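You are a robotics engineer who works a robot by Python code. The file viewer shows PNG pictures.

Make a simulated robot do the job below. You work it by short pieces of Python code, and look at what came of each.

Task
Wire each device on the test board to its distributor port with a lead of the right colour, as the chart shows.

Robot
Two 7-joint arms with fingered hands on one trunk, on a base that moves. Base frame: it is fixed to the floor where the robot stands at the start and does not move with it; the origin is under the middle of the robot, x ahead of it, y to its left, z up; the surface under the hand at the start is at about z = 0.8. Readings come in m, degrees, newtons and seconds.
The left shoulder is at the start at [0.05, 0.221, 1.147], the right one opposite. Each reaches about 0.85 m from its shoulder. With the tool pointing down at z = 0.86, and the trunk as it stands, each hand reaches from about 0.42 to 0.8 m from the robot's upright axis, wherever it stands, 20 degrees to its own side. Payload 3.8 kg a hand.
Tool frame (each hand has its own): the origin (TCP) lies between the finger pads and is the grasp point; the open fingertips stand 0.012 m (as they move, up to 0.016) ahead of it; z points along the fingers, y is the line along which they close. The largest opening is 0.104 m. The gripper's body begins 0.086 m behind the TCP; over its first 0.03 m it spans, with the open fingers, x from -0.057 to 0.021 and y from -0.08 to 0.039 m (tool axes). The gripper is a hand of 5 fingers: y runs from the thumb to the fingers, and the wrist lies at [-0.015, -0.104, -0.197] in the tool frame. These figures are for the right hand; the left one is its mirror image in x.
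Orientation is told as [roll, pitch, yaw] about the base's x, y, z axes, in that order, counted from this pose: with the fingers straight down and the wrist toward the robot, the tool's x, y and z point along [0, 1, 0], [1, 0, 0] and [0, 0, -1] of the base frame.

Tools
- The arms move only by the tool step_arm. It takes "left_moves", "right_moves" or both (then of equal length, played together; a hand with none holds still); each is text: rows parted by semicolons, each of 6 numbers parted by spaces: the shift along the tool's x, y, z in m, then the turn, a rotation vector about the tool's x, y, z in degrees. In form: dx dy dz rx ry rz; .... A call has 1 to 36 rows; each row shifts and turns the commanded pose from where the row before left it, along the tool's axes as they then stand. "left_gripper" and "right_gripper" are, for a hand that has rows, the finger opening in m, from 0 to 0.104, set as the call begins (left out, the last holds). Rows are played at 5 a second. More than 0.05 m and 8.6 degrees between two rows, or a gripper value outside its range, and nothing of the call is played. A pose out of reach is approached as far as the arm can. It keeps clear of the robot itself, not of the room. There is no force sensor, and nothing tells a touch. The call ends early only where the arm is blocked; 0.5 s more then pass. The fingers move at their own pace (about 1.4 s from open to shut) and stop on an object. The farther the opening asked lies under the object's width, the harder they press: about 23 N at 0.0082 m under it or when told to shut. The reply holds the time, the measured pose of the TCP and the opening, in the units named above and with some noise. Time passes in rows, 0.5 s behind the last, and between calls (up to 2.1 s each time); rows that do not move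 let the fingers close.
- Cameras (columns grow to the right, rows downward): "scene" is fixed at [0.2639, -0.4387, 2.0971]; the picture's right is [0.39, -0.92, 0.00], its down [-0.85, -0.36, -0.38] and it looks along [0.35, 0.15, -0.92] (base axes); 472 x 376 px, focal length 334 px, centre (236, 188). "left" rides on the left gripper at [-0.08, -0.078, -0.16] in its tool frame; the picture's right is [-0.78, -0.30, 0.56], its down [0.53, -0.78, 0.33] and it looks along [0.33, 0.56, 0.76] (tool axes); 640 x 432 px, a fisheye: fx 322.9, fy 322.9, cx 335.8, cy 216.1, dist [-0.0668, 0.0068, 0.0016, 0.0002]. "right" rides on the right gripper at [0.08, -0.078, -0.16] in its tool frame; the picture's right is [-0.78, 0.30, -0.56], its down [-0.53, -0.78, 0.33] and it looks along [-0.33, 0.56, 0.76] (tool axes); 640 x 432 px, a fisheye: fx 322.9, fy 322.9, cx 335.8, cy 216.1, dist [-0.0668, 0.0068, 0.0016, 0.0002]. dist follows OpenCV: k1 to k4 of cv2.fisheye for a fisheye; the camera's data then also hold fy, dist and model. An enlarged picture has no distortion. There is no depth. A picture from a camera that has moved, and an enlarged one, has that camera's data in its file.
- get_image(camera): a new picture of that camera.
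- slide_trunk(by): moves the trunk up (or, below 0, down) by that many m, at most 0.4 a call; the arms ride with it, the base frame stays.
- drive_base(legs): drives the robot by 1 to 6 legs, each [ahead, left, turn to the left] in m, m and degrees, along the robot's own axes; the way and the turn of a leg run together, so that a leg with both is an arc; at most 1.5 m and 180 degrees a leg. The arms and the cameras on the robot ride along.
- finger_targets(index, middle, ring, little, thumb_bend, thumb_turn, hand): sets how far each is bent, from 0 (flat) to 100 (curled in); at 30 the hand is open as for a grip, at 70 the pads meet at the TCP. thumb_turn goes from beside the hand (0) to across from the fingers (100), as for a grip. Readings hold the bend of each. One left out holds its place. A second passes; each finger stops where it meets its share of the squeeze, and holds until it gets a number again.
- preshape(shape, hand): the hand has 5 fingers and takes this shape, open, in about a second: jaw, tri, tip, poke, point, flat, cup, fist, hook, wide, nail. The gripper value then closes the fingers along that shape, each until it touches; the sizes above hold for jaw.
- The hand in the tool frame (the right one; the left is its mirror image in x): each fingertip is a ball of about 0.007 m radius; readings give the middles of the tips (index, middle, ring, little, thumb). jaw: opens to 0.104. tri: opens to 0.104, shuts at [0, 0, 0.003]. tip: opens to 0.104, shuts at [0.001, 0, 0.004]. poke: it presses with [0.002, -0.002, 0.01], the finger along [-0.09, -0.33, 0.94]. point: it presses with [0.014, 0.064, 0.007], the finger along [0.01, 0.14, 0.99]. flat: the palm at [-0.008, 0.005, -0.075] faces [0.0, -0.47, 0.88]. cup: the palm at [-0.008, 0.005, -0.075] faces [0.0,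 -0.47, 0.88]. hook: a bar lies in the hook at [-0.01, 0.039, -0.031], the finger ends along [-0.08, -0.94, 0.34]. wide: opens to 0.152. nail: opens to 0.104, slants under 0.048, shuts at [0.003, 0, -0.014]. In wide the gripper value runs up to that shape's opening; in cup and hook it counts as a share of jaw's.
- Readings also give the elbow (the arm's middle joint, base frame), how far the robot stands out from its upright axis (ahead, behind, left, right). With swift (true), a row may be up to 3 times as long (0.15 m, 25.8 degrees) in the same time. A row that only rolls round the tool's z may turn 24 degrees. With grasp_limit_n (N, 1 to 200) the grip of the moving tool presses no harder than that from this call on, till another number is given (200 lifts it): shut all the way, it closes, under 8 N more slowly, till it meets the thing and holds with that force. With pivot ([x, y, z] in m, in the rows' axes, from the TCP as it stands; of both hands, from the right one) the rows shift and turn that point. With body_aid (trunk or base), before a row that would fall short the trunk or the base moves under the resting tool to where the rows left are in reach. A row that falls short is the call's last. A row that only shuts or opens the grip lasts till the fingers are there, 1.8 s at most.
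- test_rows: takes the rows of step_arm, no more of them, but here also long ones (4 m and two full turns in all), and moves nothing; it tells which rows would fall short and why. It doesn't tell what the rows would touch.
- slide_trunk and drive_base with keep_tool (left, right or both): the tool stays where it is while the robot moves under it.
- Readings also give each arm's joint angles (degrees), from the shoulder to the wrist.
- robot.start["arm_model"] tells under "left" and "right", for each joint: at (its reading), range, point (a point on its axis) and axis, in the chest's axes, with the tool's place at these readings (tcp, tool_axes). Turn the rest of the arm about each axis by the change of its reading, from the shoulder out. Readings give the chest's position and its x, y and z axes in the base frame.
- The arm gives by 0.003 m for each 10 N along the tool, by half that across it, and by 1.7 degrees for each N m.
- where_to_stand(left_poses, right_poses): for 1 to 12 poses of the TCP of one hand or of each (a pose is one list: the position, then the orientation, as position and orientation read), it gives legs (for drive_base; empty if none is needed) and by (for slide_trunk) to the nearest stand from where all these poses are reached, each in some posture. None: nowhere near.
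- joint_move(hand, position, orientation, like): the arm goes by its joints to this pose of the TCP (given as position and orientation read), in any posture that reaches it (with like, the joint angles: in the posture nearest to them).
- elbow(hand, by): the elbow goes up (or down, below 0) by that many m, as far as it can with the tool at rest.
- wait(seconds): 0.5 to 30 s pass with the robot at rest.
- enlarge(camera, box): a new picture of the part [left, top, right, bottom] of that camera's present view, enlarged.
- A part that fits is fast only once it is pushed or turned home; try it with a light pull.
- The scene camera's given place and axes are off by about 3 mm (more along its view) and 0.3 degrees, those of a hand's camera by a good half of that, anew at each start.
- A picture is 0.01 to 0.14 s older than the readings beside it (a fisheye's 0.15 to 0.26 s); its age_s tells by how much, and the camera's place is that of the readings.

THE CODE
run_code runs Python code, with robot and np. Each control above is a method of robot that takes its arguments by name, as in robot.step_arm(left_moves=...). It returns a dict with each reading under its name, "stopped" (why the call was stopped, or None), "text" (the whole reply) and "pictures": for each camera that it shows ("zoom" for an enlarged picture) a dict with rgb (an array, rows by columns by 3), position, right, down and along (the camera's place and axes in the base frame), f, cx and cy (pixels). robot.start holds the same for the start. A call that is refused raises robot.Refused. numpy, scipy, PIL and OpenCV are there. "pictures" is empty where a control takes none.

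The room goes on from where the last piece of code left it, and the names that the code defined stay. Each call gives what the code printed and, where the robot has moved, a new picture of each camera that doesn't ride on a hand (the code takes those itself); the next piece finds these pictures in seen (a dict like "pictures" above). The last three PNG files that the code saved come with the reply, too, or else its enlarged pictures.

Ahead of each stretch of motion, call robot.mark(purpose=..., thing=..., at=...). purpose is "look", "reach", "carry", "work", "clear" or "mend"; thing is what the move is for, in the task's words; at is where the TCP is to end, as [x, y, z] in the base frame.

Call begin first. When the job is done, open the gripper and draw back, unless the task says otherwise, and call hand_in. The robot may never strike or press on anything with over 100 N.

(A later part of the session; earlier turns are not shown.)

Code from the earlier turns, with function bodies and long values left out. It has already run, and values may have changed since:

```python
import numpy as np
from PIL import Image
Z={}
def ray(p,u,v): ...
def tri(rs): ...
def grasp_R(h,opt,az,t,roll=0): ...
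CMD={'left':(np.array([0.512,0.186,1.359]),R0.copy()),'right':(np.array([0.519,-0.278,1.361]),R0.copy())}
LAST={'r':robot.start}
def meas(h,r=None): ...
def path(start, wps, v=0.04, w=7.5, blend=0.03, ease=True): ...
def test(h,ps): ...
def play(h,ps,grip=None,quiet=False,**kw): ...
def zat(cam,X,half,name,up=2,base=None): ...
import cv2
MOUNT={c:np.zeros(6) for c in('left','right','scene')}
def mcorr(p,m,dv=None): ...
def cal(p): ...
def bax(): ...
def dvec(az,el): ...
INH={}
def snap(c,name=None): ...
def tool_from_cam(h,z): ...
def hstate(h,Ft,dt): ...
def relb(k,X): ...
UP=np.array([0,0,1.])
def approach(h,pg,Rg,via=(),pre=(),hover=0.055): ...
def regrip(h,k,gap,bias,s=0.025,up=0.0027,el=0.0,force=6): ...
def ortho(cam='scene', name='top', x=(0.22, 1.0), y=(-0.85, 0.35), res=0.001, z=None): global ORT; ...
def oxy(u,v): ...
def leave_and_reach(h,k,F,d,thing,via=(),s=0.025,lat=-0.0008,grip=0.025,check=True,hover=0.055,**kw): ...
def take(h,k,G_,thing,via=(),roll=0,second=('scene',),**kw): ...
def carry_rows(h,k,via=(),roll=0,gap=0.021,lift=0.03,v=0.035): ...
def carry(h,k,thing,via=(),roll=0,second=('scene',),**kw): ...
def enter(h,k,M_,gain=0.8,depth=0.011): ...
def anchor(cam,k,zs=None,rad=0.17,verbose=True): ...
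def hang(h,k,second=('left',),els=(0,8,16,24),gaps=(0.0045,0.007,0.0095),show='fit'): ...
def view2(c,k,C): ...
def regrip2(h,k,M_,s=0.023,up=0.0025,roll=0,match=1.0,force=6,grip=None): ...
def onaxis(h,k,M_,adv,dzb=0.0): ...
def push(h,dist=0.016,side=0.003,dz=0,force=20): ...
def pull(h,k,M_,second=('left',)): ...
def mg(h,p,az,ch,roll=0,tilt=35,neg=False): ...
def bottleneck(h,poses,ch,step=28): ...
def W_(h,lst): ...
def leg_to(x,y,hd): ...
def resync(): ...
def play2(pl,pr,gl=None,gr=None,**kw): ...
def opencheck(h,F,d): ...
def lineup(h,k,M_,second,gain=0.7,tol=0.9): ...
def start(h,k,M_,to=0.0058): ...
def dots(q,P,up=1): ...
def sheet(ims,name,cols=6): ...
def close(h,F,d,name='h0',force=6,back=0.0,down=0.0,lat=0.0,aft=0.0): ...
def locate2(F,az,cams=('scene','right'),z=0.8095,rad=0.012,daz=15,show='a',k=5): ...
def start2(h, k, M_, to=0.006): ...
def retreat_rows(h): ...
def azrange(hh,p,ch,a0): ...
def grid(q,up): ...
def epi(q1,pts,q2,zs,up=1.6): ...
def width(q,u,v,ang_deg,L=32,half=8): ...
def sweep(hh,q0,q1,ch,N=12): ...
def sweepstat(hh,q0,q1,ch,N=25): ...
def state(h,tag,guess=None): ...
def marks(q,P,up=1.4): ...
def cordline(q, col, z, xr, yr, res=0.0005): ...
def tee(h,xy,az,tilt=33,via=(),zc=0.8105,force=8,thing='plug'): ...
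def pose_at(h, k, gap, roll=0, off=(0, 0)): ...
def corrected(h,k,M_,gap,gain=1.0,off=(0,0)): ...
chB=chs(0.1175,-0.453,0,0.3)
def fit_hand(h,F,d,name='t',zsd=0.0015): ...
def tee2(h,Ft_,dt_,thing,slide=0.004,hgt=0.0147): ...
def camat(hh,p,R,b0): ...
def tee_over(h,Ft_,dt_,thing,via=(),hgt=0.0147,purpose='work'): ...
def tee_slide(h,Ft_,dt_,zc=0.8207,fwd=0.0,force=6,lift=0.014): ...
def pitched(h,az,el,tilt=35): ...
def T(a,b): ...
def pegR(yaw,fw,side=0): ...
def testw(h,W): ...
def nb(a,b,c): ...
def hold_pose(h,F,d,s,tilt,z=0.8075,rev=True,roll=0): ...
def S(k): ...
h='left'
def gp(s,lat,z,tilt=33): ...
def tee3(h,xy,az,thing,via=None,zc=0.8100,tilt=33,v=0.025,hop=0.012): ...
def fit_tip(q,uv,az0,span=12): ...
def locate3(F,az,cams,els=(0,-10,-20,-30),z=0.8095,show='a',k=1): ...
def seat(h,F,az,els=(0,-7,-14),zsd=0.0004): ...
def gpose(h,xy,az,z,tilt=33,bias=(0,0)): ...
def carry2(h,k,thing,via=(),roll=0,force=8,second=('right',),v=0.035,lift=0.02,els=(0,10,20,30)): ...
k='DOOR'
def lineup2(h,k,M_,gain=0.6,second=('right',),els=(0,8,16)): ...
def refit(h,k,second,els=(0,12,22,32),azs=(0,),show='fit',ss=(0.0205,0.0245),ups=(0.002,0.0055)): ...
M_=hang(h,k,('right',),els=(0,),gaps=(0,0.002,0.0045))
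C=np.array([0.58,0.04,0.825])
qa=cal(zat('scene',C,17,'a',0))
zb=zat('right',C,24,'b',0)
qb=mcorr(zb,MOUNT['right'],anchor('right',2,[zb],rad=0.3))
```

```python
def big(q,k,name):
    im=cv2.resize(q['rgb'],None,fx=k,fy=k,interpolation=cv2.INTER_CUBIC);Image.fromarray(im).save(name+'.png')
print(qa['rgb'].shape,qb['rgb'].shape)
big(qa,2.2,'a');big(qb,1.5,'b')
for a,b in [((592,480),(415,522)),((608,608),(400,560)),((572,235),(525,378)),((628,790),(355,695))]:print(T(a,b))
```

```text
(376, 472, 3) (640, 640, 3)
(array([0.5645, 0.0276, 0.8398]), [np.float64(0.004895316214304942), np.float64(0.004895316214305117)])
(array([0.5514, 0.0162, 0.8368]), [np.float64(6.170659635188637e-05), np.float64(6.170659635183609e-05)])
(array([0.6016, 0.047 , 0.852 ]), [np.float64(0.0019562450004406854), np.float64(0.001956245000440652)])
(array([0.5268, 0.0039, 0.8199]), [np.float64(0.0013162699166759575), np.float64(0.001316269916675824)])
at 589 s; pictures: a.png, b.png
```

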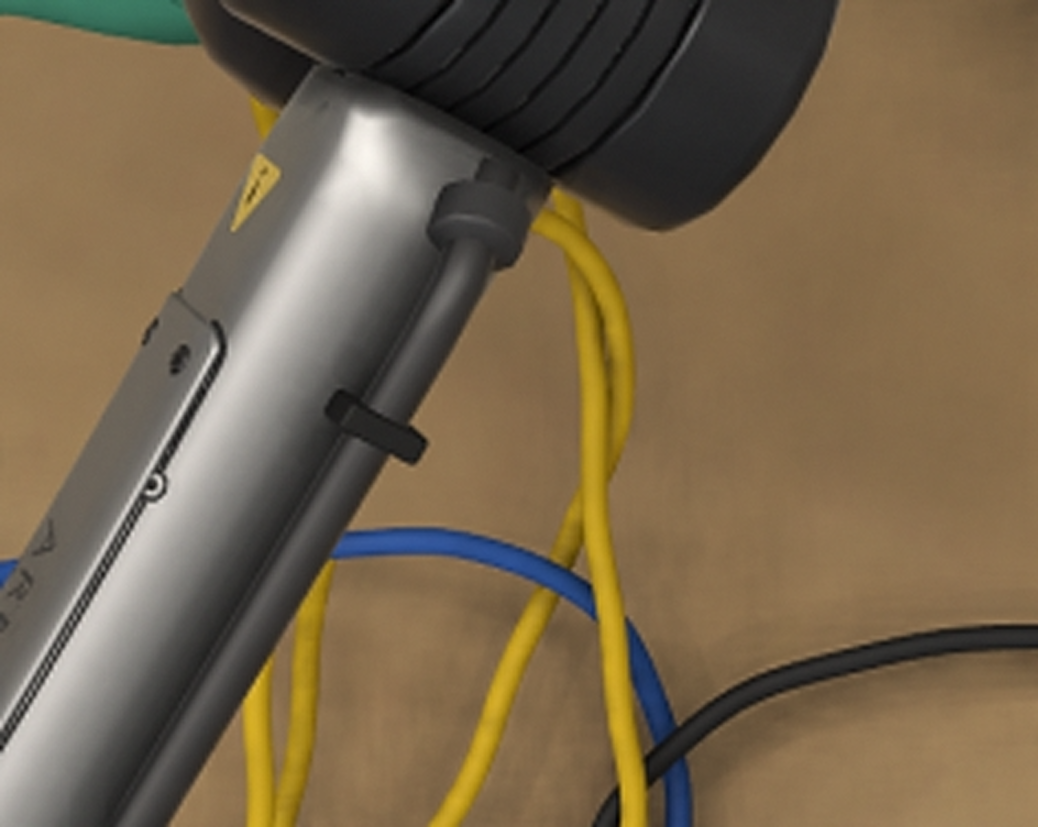

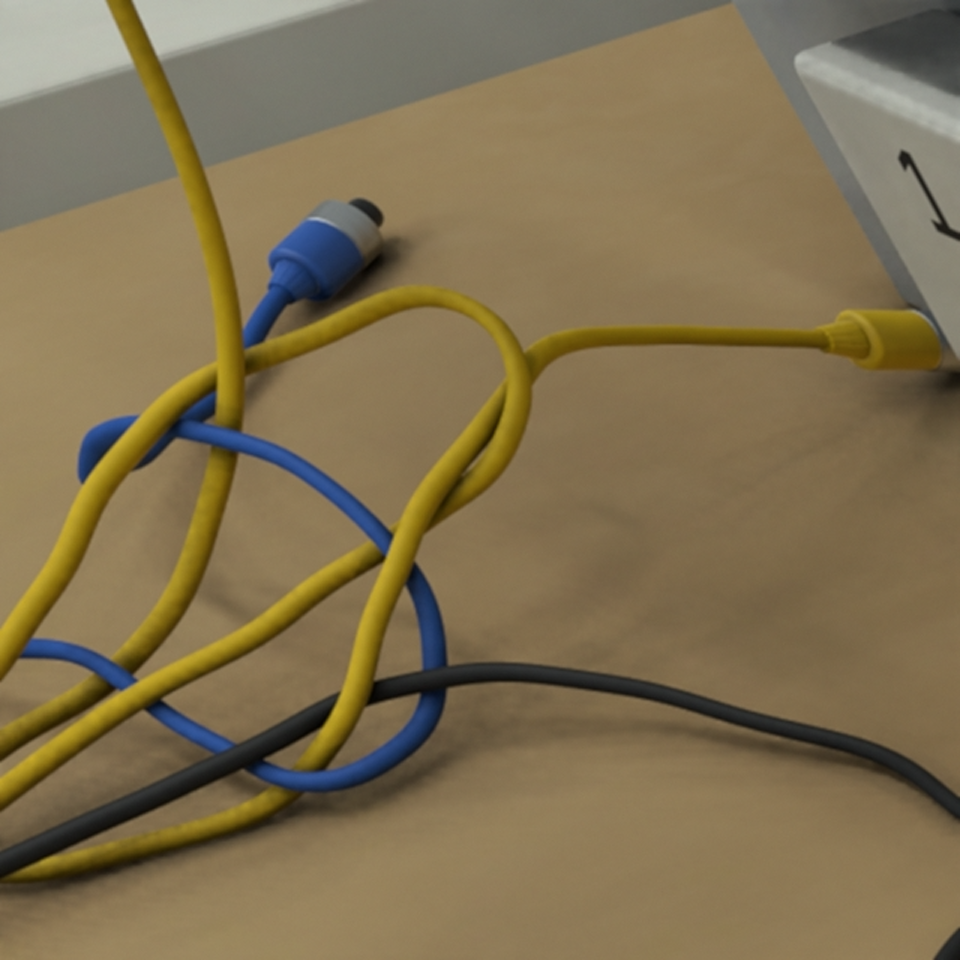

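```python
h='left';n,t=bax()
pre,wp=retreat_rows(h);pre=[(p+0.002*n,R) for p,R in pre]
Rg=grasp_R(h,'B',30,35,0)
W=[wp,(np.array([0.585,0.02,0.995]),grasp_R(h,'B',20,35,0)),(np.array([0.572,0.012,0.925]),Rg)]
ps=pre+path(pre[-1],W,v=0.035,blend=0.02)
tx=test(h,ps)['text'];print(len(ps),tx)
print(mg(h,(0.6,0.05,0.845),30,chB),mg(h,(0.625,0.07,0.835),40,chB),mg(h,(0.56,-0.08,0.85),-40,chB))
if tx.startswith('every'):
    robot.mark(purpose='clear',thing='plug in DOOR LOCK',at=wp[0].tolist());play(h,ps[:2],grip=0.027,quiet=True)
    robot.mark(purpose='reach',thing='yellow lead of DOOR LOCK, cord near its free plug',at=[0.60,0.045,0.848])
    play(h,ps[2:]+[ps[-1]])
    snap('left','l');snap('right','r')
```

```text
9 every row is in reach
left fingertips at the last pose, as now bent (base frame): [[0.57, 0.022, 0.921], [0.539, -0.01, 0.968], [0.525, -0.021, 0.964], [0.514, -0.03, 0.962], [0.582, 0.002, 0.924]]
31.68975752625282 31.091503909841947 26.699037997902565
left t 592.2 pos [0.5719 0.0115 0.9242] err mm [-0.1 -0.5 -0.8] rot [-0.4  0.1  0.3] open 0.0272 q [12.8, 42.4, -12.8, 108.6, -5.9, -110.5, 138.4]
at 592 s; pictures: scene, l.png, r.png
```

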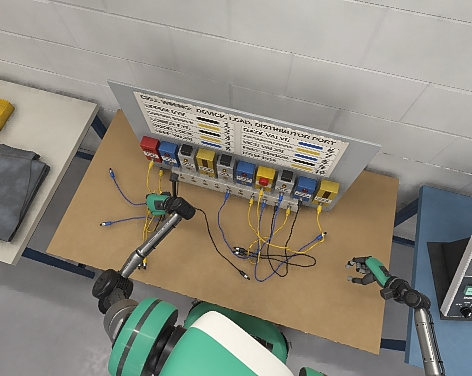

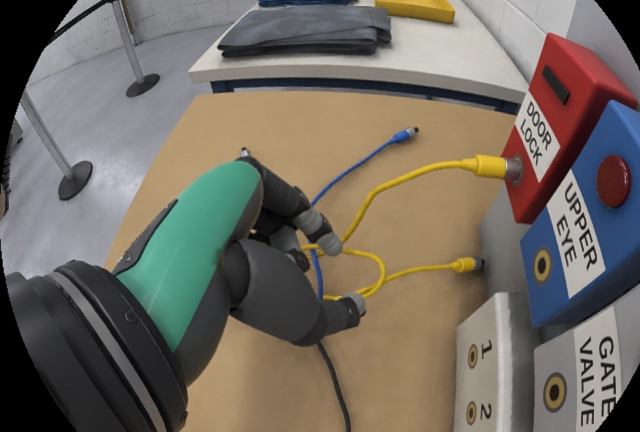

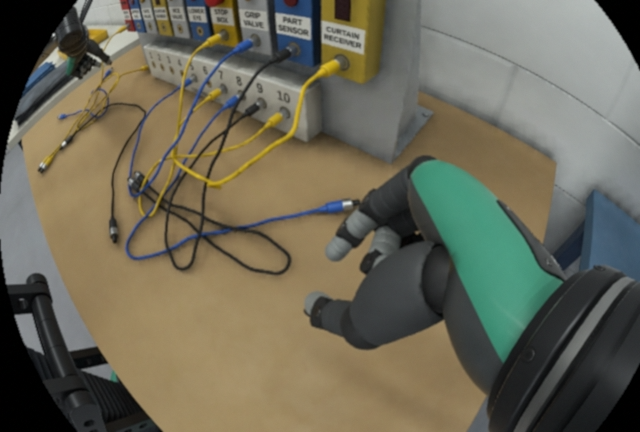

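```python
qa=cal(zat('left',(0.62,0.07,0.85),130,'t',0));qb=cal(zat('right',(0.62,0.07,0.86),42,'t',0))
print(qa['rgb'].shape,qb['rgb'].shape)
def T(a,b,ka=1.5,kb=1.5):return tri([ray(qa,a[0]/ka,a[1]/ka),ray(qb,b[0]/kb,b[1]/kb)])
big(qa,1.5,'a');big(qb,1.5,'b')
```

```text
(640, 640, 3) (640, 640, 3)
at 592 s; pictures: a.png, b.png
```

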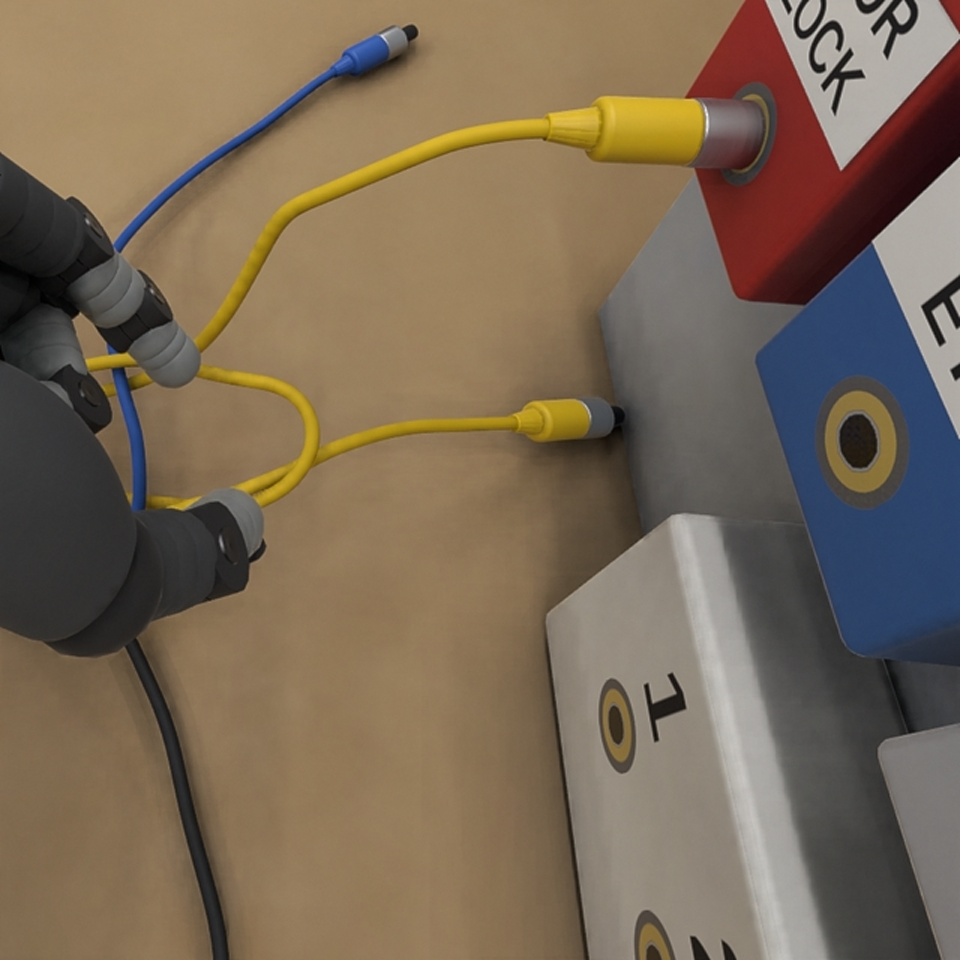

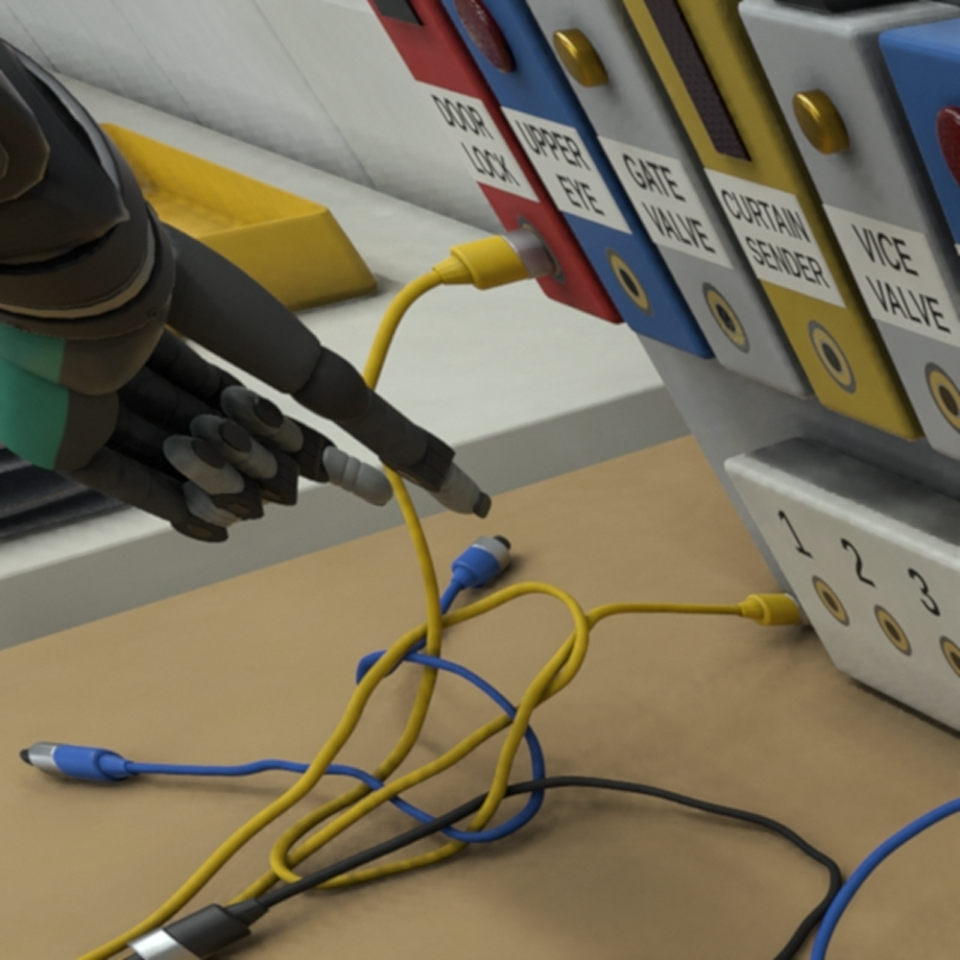

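```python
def curve(A,Bp,ka=1.5,kb=1.5):
    Bp=np.array(Bp,float);D=np.concatenate([np.linspace(Bp[i],Bp[i+1],25) for i in range(len(Bp)-1)]);out=[]
    for a in A:
        c_=[T(a,b,ka,kb) for b in D];i=int(np.argmin([x[1][0] for x in c_]));out.append(c_[i][0]);print(a,np.round(D[i]),c_[i][0],'%.4f'%c_[i][1][0])
    return np.array(out)
print('S2');S2=curve([(515,423),(460,424),(420,427),(380,435),(345,447),(320,457),(280,473),(250,487)],[(745,610),(700,608),(650,607),(615,608),(595,615),(575,640),(555,668),(535,700),(515,735)])
print('DOOR');DS=curve([(545,128),(480,133),(420,155),(350,183),(285,213),(250,270),(215,328)],[(437,277),(410,293),(385,325),(372,380),(395,480),(420,545),(435,610),(432,670),(415,730)])
print('y2');Y2=curve([(205,372),(250,379),(290,392),(312,425),(305,465),(275,492)],[(440,622),(480,605),(520,588),(550,588),(575,605),(583,640),(572,670),(548,695)])
print(T((614,416),(815,608)))
```

```text
S2
(515, 423) [738. 610.] [0.6699 0.0862 0.8263] 0.0002
(460, 424) [692. 608.] [0.6493 0.0761 0.8364] 0.0001
(420, 427) [658. 607.] [0.6351 0.0683 0.8435] 0.0001
(380, 435) [627. 608.] [0.6217 0.0593 0.8502] 0.0000
(345, 447) [604. 612.] [0.6111 0.0508 0.8542] 0.0001
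(320, 457) [591. 620.] [0.6038 0.0458 0.8544] 0.0001
(280, 473) [576. 639.] [0.5929 0.0391 0.8517] 0.0001
(250, 487) [564. 655.] [0.5845 0.0337 0.8491] 0.0001
DOOR
(545, 128) [437. 277.] [0.6348 0.0813 0.9674] 0.0002
(480, 133) [410. 293.] [0.622  0.0797 0.9646] 0.0001
(420, 155) [390. 318.] [0.61   0.0753 0.9594] 0.0001
(350, 183) [376. 362.] [0.596  0.0738 0.9481] 0.0001
(285, 213) [387. 447.] [0.5812 0.0853 0.9191] 0.0001
(250, 270) [394. 476.] [0.5749 0.0678 0.9142] 0.0001
(215, 328) [415. 531.] [0.5676 0.0577 0.8979] 0.0000
y2
(205, 372) [465. 611.] [0.5645 0.0608 0.8659] 0.0000
(250, 379) [553. 690.] [0.5765 0.0876 0.818 ] 0.0001
(290, 392) [529. 588.] [0.5914 0.0585 0.8682] 0.0000
(312, 425) [579. 624.] [0.6002 0.0581 0.8501] 0.0000
(305, 465) [577. 614.] [0.5996 0.0395 0.8604] 0.0000
(275, 492) [542. 588.] [0.592  0.0219 0.8787] 0.0000
(array([0.7099, 0.1067, 0.8089]), [np.float64(0.0008863469336308871), np.float64(0.0008863469336308853)])
at 592 s; pictures: none, as the robot has not moved
```

```python
h='left';Rg=grasp_R(h,'B',24,31,0);G=np.array([0.631,0.0655,0.8445]);pg=G-Rg@np.array([0,0,0.0035])
W=[(np.array([0.615,0.035,0.905]),Rg),(pg+0.028*UP,Rg),(pg,Rg)]
ps=path(CMD[h],W,v=0.022,blend=0.015)
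tx=test(h,ps)['text'];print(len(ps),tx)
if tx.startswith('every'):
    robot.mark(purpose='reach',thing='yellow lead of DOOR LOCK, cord near its free plug',at=pg.tolist())
    play(h,ps+[ps[-1]])
    qa=cal(zat('left',G,90,'t',0));qb=cal(zat('right',G,25,'t',0));big(qa,1.5,'a');big(qb,1.5,'b')
```

```text
7 every row is in reach
left fingertips at the last pose, as now bent (base frame): [[0.623, 0.084, 0.844], [0.602, 0.047, 0.883], [0.587, 0.037, 0.882], [0.575, 0.031, 0.882], [0.64, 0.044, 0.845]]
left t 594.0 pos [0.6306 0.0644 0.8482] err mm [ 1.2 -0.4  0.7] rot [-0.2  0.1  0.4] open 0.0272 q [20.8, 39.0, -15.9, 83.6, -5.3, -89.9, 131.8]
at 594 s; pictures: scene, a.png, b.png
```

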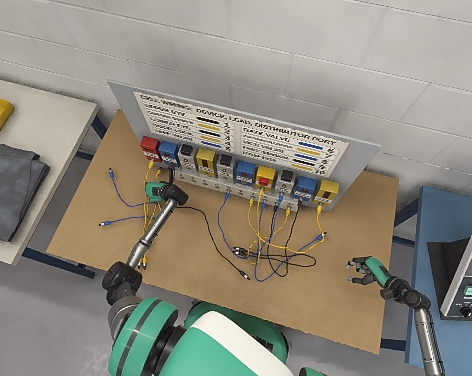

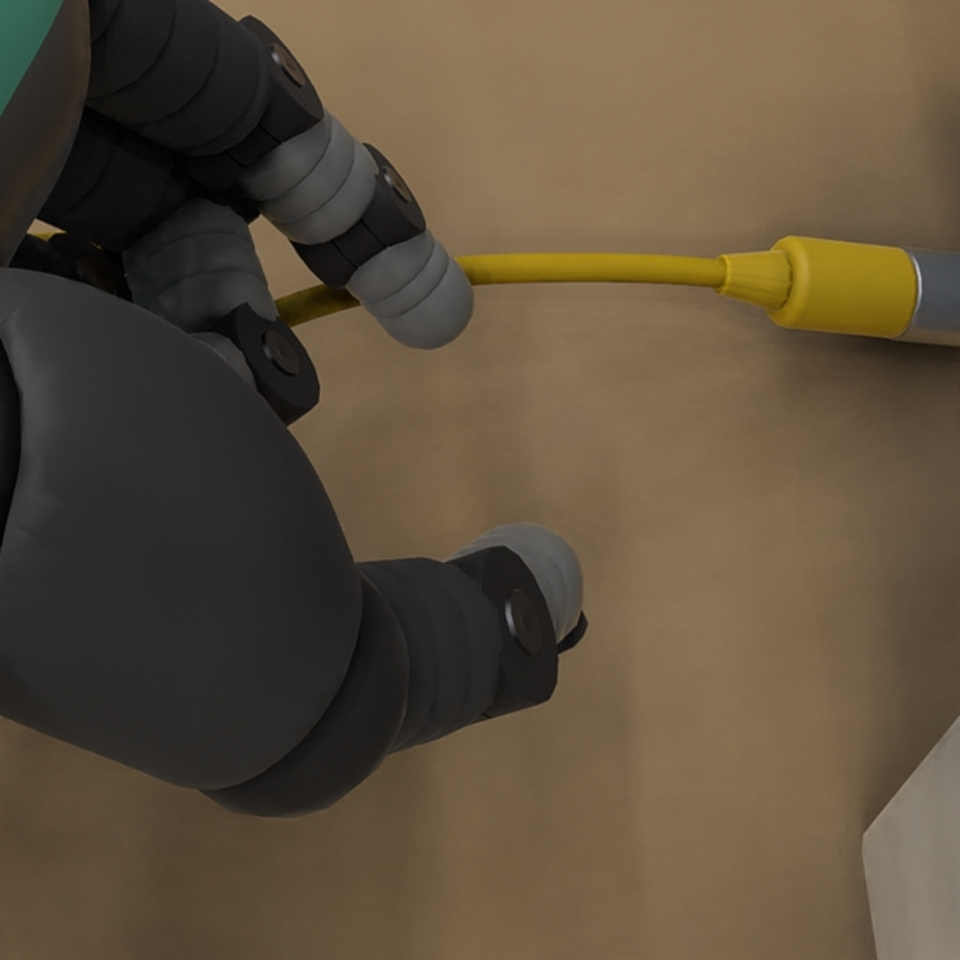

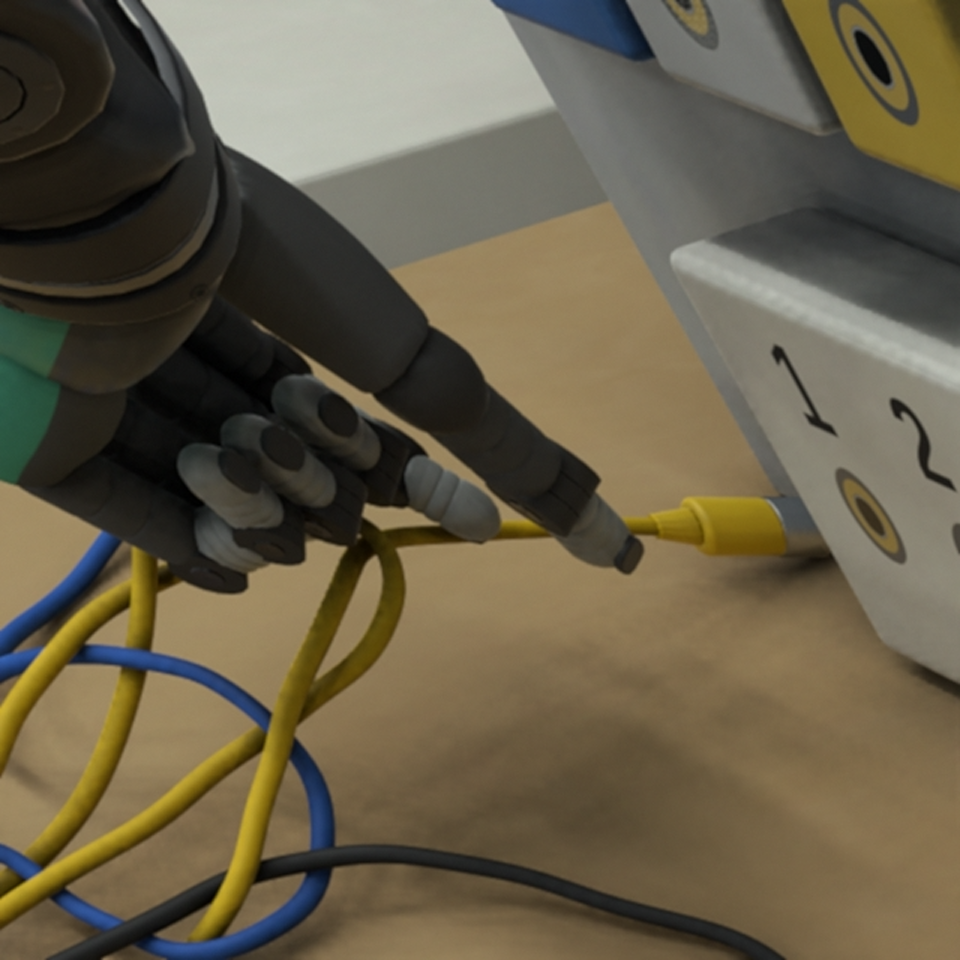

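```python
print('S2');S2=curve([(722,273),(660,268),(600,266),(540,267),(480,269),(330,297),(290,308)],[(660,525),(600,527),(520,530),(430,535),(390,538),(360,550),(335,595)])
print(T((915,292),(780,525)))
r=LAST['r'];print(meas('left')[0])
```

```text
S2
(722, 273) [652. 525.] [0.6644 0.1031 0.824 ] 0.0000
(660, 268) [612. 527.] [0.6549 0.1015 0.8271] 0.0001
(600, 266) [573. 528.] [0.6459 0.0994 0.8301] 0.0000
(540, 267) [537. 529.] [0.6373 0.0967 0.8332] 0.0002
(480, 269) [498. 531.] [0.6287 0.0941 0.8363] 0.0000
(330, 297) [412. 536.] [0.6092 0.0834 0.8443] 0.0000
(290, 308) [390. 538.] [0.6044 0.0802 0.8464] 0.0000
(array([0.6951, 0.1082, 0.813 ]), [np.float64(9.717381526861369e-05), np.float64(9.717381526855503e-05)])
[0.6306 0.0644 0.8482]
at 594 s; pictures: none, as the robot has not moved
```

```python
h='left';Rg=grasp_R(h,'B',20,34,0);G=np.array([0.648,0.099,0.828]);pg=G-Rg@np.array([0,0,0.0035]);p0,Ra=CMD[h]
W=[(p0+np.array([0.004,0.004,0.018]),Ra),(pg+0.028*UP,Rg),(pg,Rg)]
ps=path(CMD[h],W,v=0.016,blend=0.008)
tx=test(h,ps)['text'];print(len(ps),tx)
if tx.startswith('every'):
    robot.mark(purpose='reach',thing='yellow lead of DOOR LOCK, cord near its free plug',at=pg.tolist())
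    play(h,ps+[ps[-1]],grip=0.048)
    qa=cal(zat('left',G,90,'t',0));qb=cal(zat('right',G,25,'t',0));big(qa,1.5,'a');big(qb,1.5,'b')
```

```text
6 every row is in reach
left fingertips at the last pose, as now bent (base frame): [[0.641, 0.118, 0.827], [0.616, 0.083, 0.865], [0.6, 0.073, 0.862], [0.588, 0.068, 0.862], [0.655, 0.077, 0.828]]
left t 598.4 pos [0.6461 0.0972 0.8296] err mm [-0.1 -1.1 -1.3] rot [-0.1  0.4  0.2] open 0.0484 q [21.2, 40.5, -16.2, 76.4, -5.1, -77.9, 131.2]
at 598 s; pictures: scene, a.png, b.png
```

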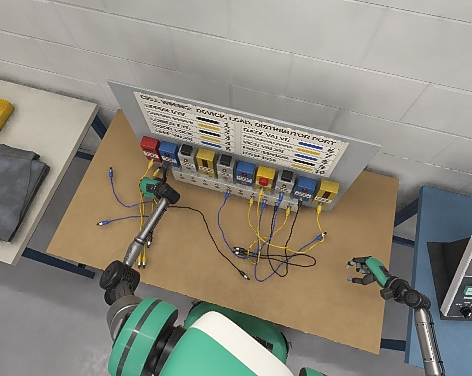

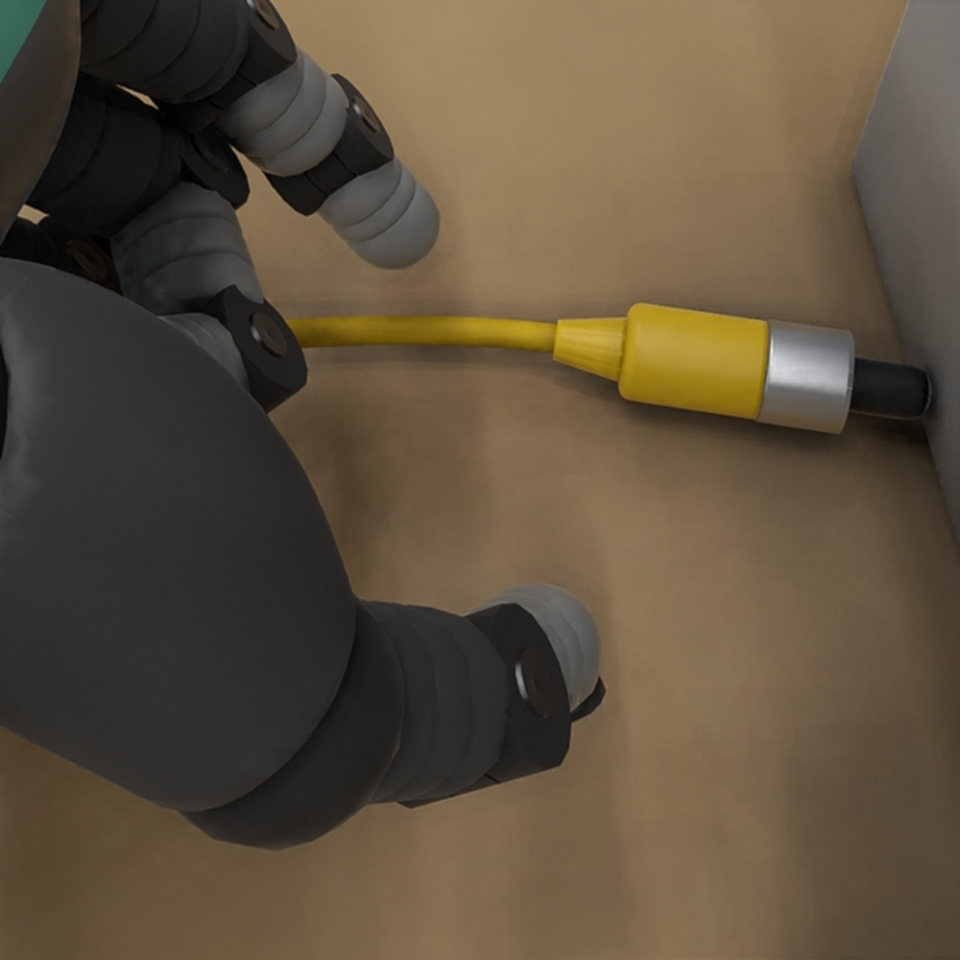

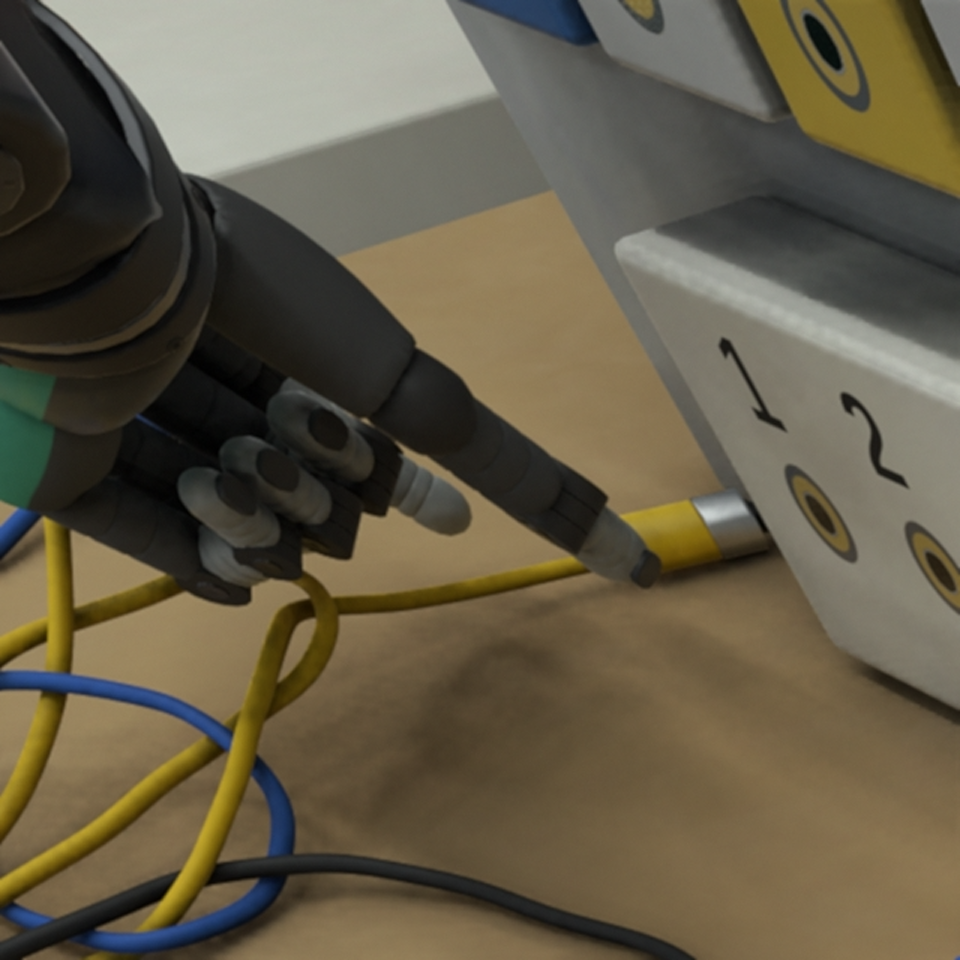

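```python
print('S2');S2=curve([(556,340),(510,335),(460,331),(410,329),(360,329),(300,333)],[(620,556),(580,567),(500,582),(430,596),(380,603),(340,605),(295,610)])
print(T((763,372),(710,530)))
print(LAST['r']['left_fingertips'],tool_from_cam('left',Z['t'])[0] if 0 else '')
```

```text
S2
(556, 340) [593. 563.] [0.6601 0.1218 0.8084] 0.0001
(510, 335) [567. 570.] [0.6533 0.1221 0.8089] 0.0002
(460, 331) [533. 576.] [0.6455 0.1221 0.8099] 0.0001
(410, 329) [503. 581.] [0.6381 0.1216 0.811 ] 0.0001
(360, 329) [474. 587.] [0.6308 0.1207 0.8121] 0.0000
(300, 333) [439. 594.] [0.6222 0.1189 0.8137] 0.0001
(array([0.6904, 0.1173, 0.8089]), [np.float64(5.5630095161009777e-05), np.float64(5.5630095160996265e-05)])
[[0.0006, 0.0307, 0.0042], [0.0092, -0.0042, -0.0468], [0.0251, -0.0059, -0.0556], [0.0362, -0.0077, -0.0618], [-0.0005, -0.0319, 0.0029]]
at 598 s; pictures: none, as the robot has not moved
```

```python
q1=zat('scene',(0.62,0.05,0.9),42,'t',0);q2=zat('right',(0.6,0.05,0.93),62,'t',0);q3=snap('left')[0]
big(q1,2.2,'a');big(q2,1.5,'b');big(q3,1.5,'c')
```

```text
at 598 s; pictures: a.png, b.png, c.png
```

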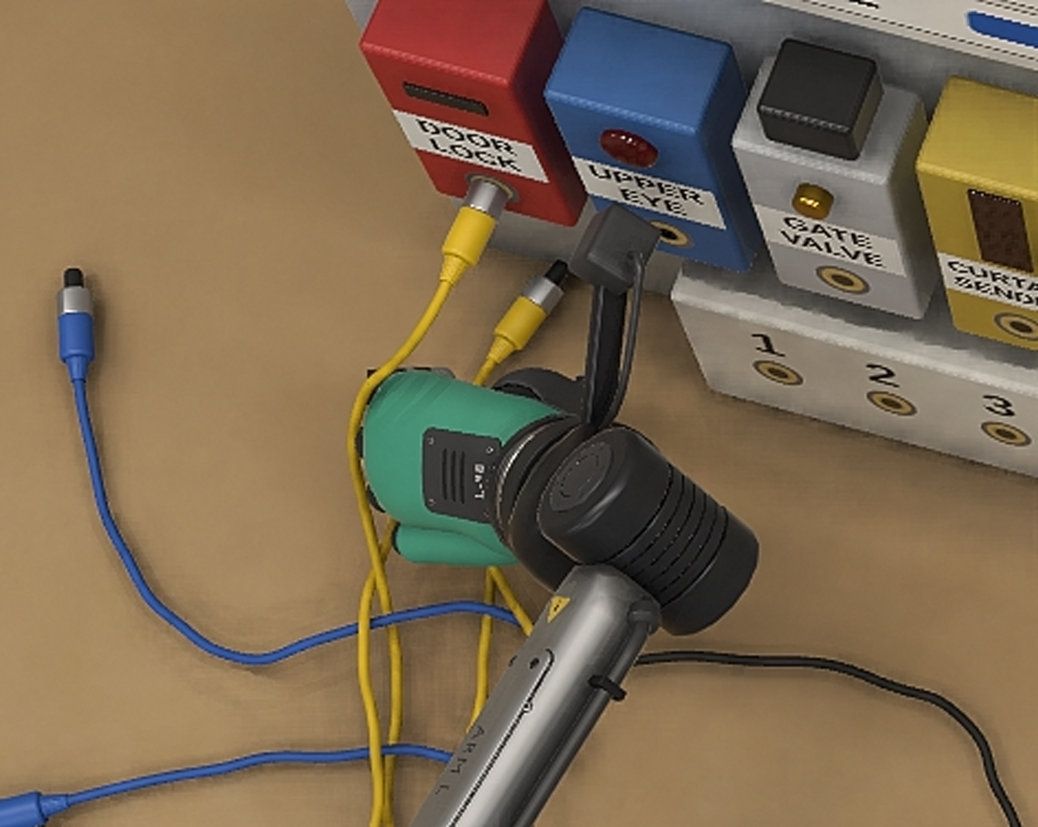

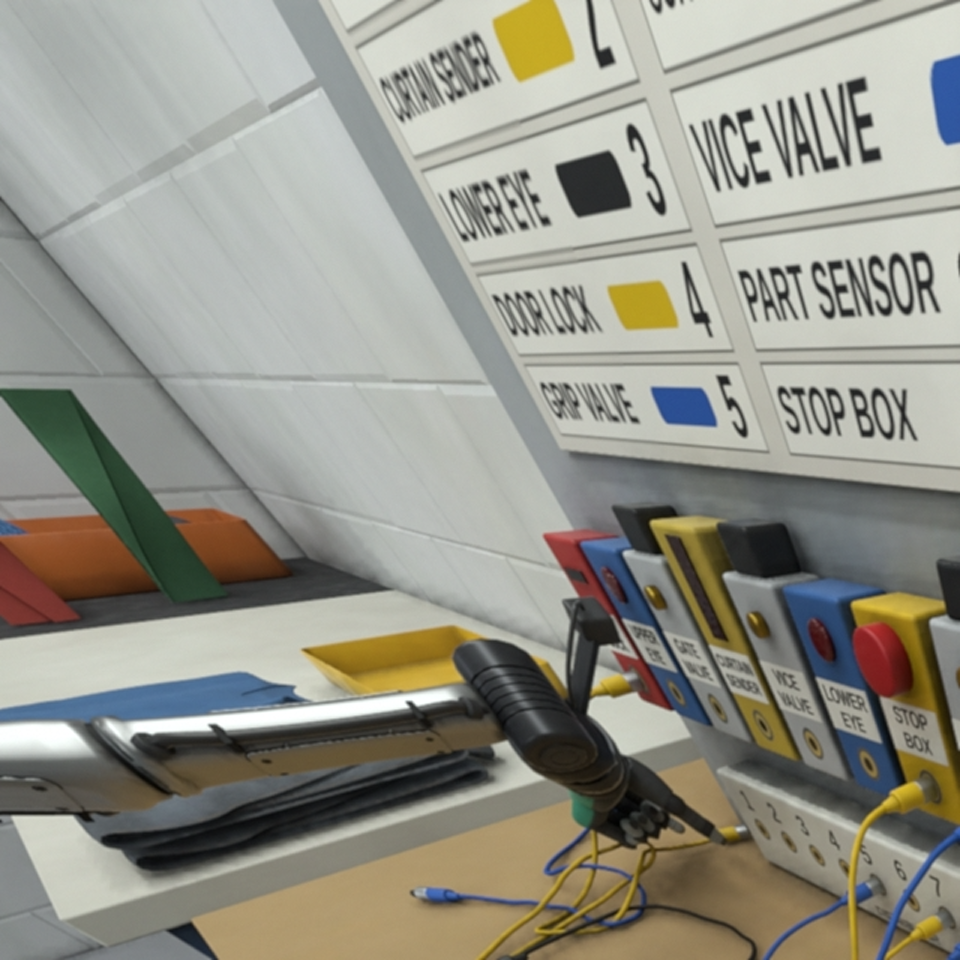

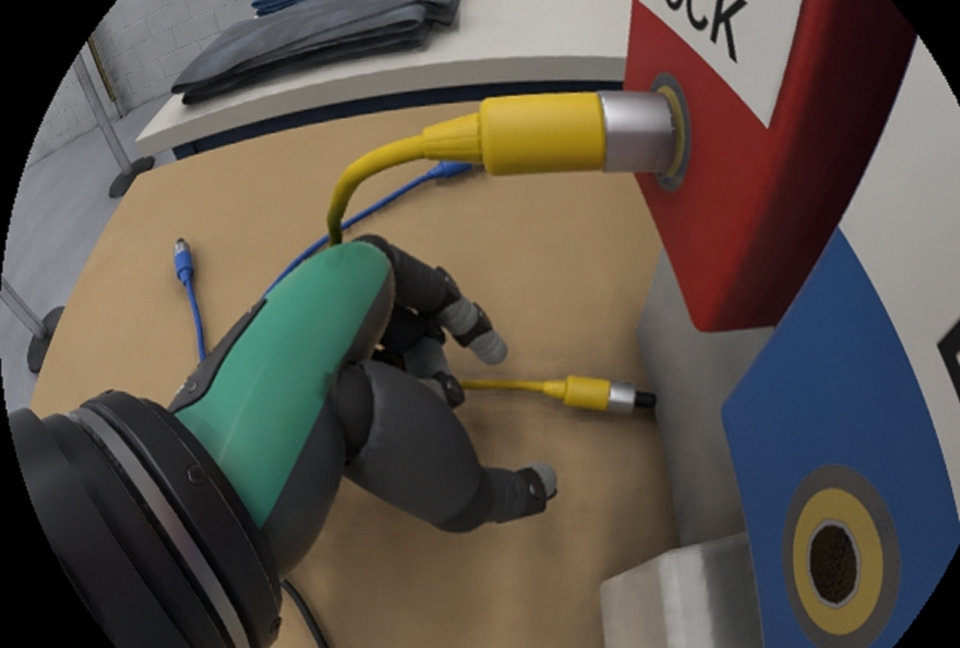

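```python
p,R=meas('left')
for nm,uv in dict(little=(240,603),ring=(285,580),mid=(335,558)).items():
    o,d=ray(qb,uv[0]/1.5,uv[1]/1.5)
    for yy in(0.015,0.03):
        s=(yy-(o-p)@R[:,1])/(d@R[:,1]);X=o+s*d;print(nm,yy,X,R.T@(X-p))
F,d=seat('left',np.array([0.701,0.116,0.8095]),-8,els=(0,))
for az,tl in[(0,36),(5,37),(5,39)]:
    Rg=grasp_R('left','B',az,tl,0);G=F-0.022*d;print(az,tl,G+Rg@np.array([-0.08,-0.078,-0.1635]))
```

```text
little 0.015 [0.5789 0.0884 0.8357] [ 0.0517  0.015  -0.0416]
little 0.03 [0.5804 0.105  0.8299] [ 0.049   0.03   -0.0329]
ring 0.015 [0.5908 0.0928 0.8358] [ 0.0411  0.015  -0.0347]
ring 0.03 [0.5925 0.1094 0.83  ] [ 0.0381  0.03   -0.0259]
mid 0.015 [0.6038 0.0976 0.8354] [ 0.0297  0.015  -0.0267]
mid 0.03 [0.6058 0.1143 0.8296] [ 0.0266  0.03   -0.0176]
open: s 52.0 up -14.1 lat 18.0 | pitch -3.3 yaw -25.3 | F(d,u,y) [ 56.6 -20.   -4.2] ql 0.77 [0.7013 0.1154 0.8102] [-5.2 -4.7] tcp [0.6473 0.1    0.8317]
0 36 [0.6481 0.0394 0.9913]
5 37 [0.6519 0.0367 0.9907]
5 39 [0.6457 0.0362 0.9894]
at 598 s; pictures: g.png
```

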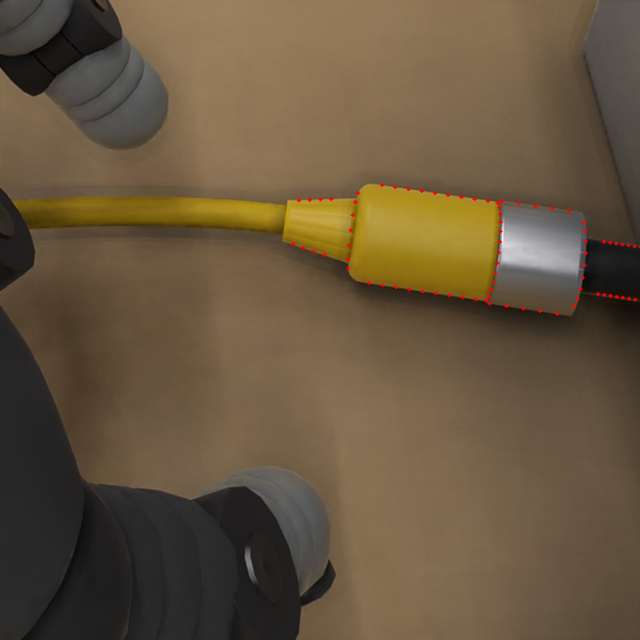

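```python
h='left';Rg=grasp_R(h,'B',2,36.5,0);G=F-0.022*d;G[1]+=0.002;G[2]=0.8088;pg=G-Rg@np.array([0,0,0.0035]);p0,Ra=CMD[h]
ps=path(CMD[h],[(pg+0.018*UP,Rg)],v=0.018,w=6,ease=False)+[(pg+0.009*UP,Rg),(pg+0.004*UP,Rg)]
tx=test(h,ps)['text'];print(len(ps),tx)
if tx.startswith('every'):
    robot.mark(purpose='reach',thing='free plug of the yellow DOOR LOCK lead',at=pg.tolist())
    play(h,ps+[ps[-1]],grip=0.036)
    F,d=seat('left',F,-7,els=(0,-8));big(snap('left')[0],1.5,'c')
```

```text
6 every row is in reach
left fingertips at the last pose, as now bent (base frame): [[0.678, 0.149, 0.811], [0.642, 0.113, 0.847], [0.625, 0.109, 0.844], [0.612, 0.108, 0.843], [0.68, 0.086, 0.813]]
left t 599.9 pos [0.6775 0.1191 0.8143] err mm [ 0.1 -0.2 -1.3] rot [-0.5  0.4  0.4] open 0.0358 q [20.6, 45.3, -17.4, 69.6, 1.9, -54.5, 120.7] 
open: s 20.6 up -1.0 lat 6.7 | pitch -3.0 yaw -28.5 | F(d,u,y) [23.6 -4.9 -3.1] ql 0.82 [0.702  0.119  0.8104] [-26.2  -1.8] tcp [0.6782 0.1212 0.8148]
at 600 s; pictures: scene, g.png, c.png
```

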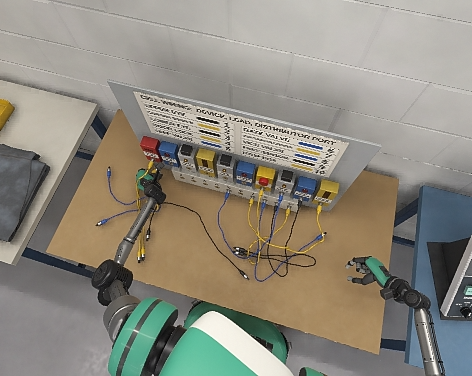

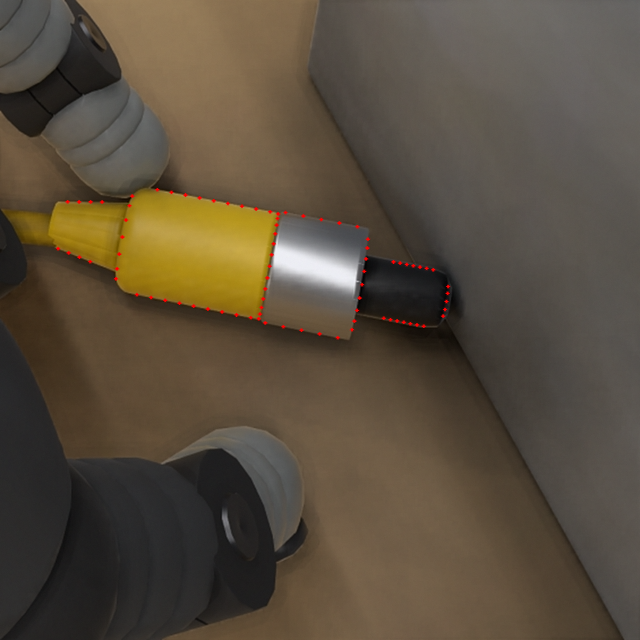

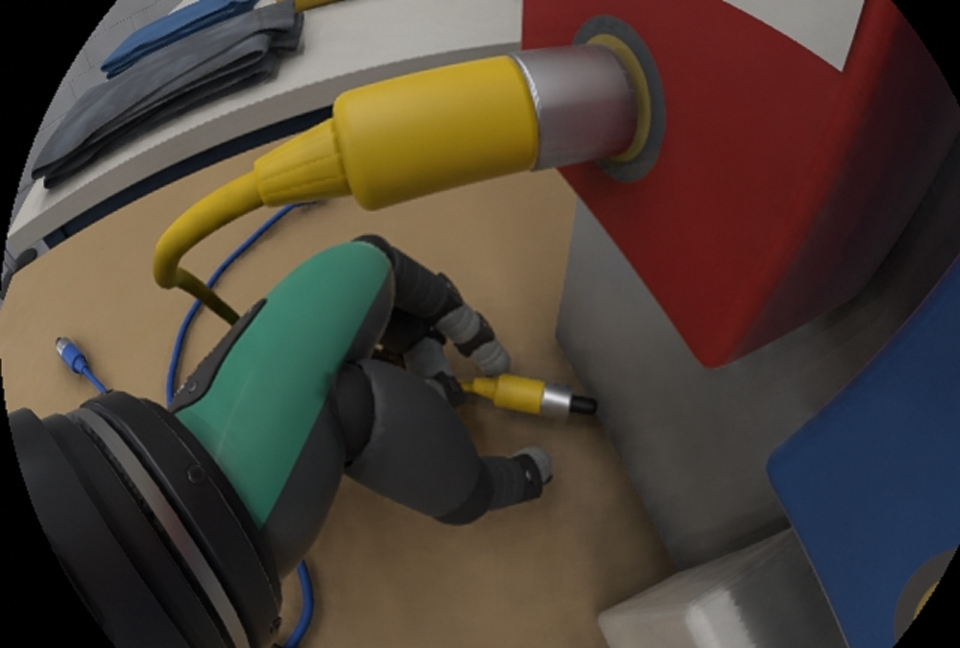

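```python
h='left';p1=pg+np.array([0.002,0.003,0.0]);p1[2]=0.8112
r=play(h,[(p1,Rg)]*5,grip=0.0,grasp_limit_n=5)
p,R=meas(h);d0=dvec(np.radians(-12),0);F0=p+R@np.array([0,0,0.0035])+0.022*d0;INH[h]=(R.T@(F0-p),R.T@d0)
im=state(h,'closed');sheet([im],'g');big(zat('right',(0.6,0.08,0.84),36,'t',0),1.5,'b');big(zat('scene',(0.56,0.08,0.82),50,'t',0),2.2,'a')
```

```text
left t 601.5 pos [0.6789 0.1203 0.8131] err mm [-0.5 -2.   1.9] rot [-0.4  0.1  0.3] open 0.0111 q [21.3, 44.8, -17.5, 68.1, 1.7, -53.5, 120.5] 
closed s 22.9 up 1.6 lat -1.2 | pitch -3.1 yaw -26.6 | F(d,u,y) [ 21.9  -2.5 -11.4] ql 0.49 z 0.8131 cmd 0.8112 [0.     0.0145 0.0042] [-0.0011 -0.0122  0.0035]
at 602 s; pictures: scene, g.png, b.png, a.png
```

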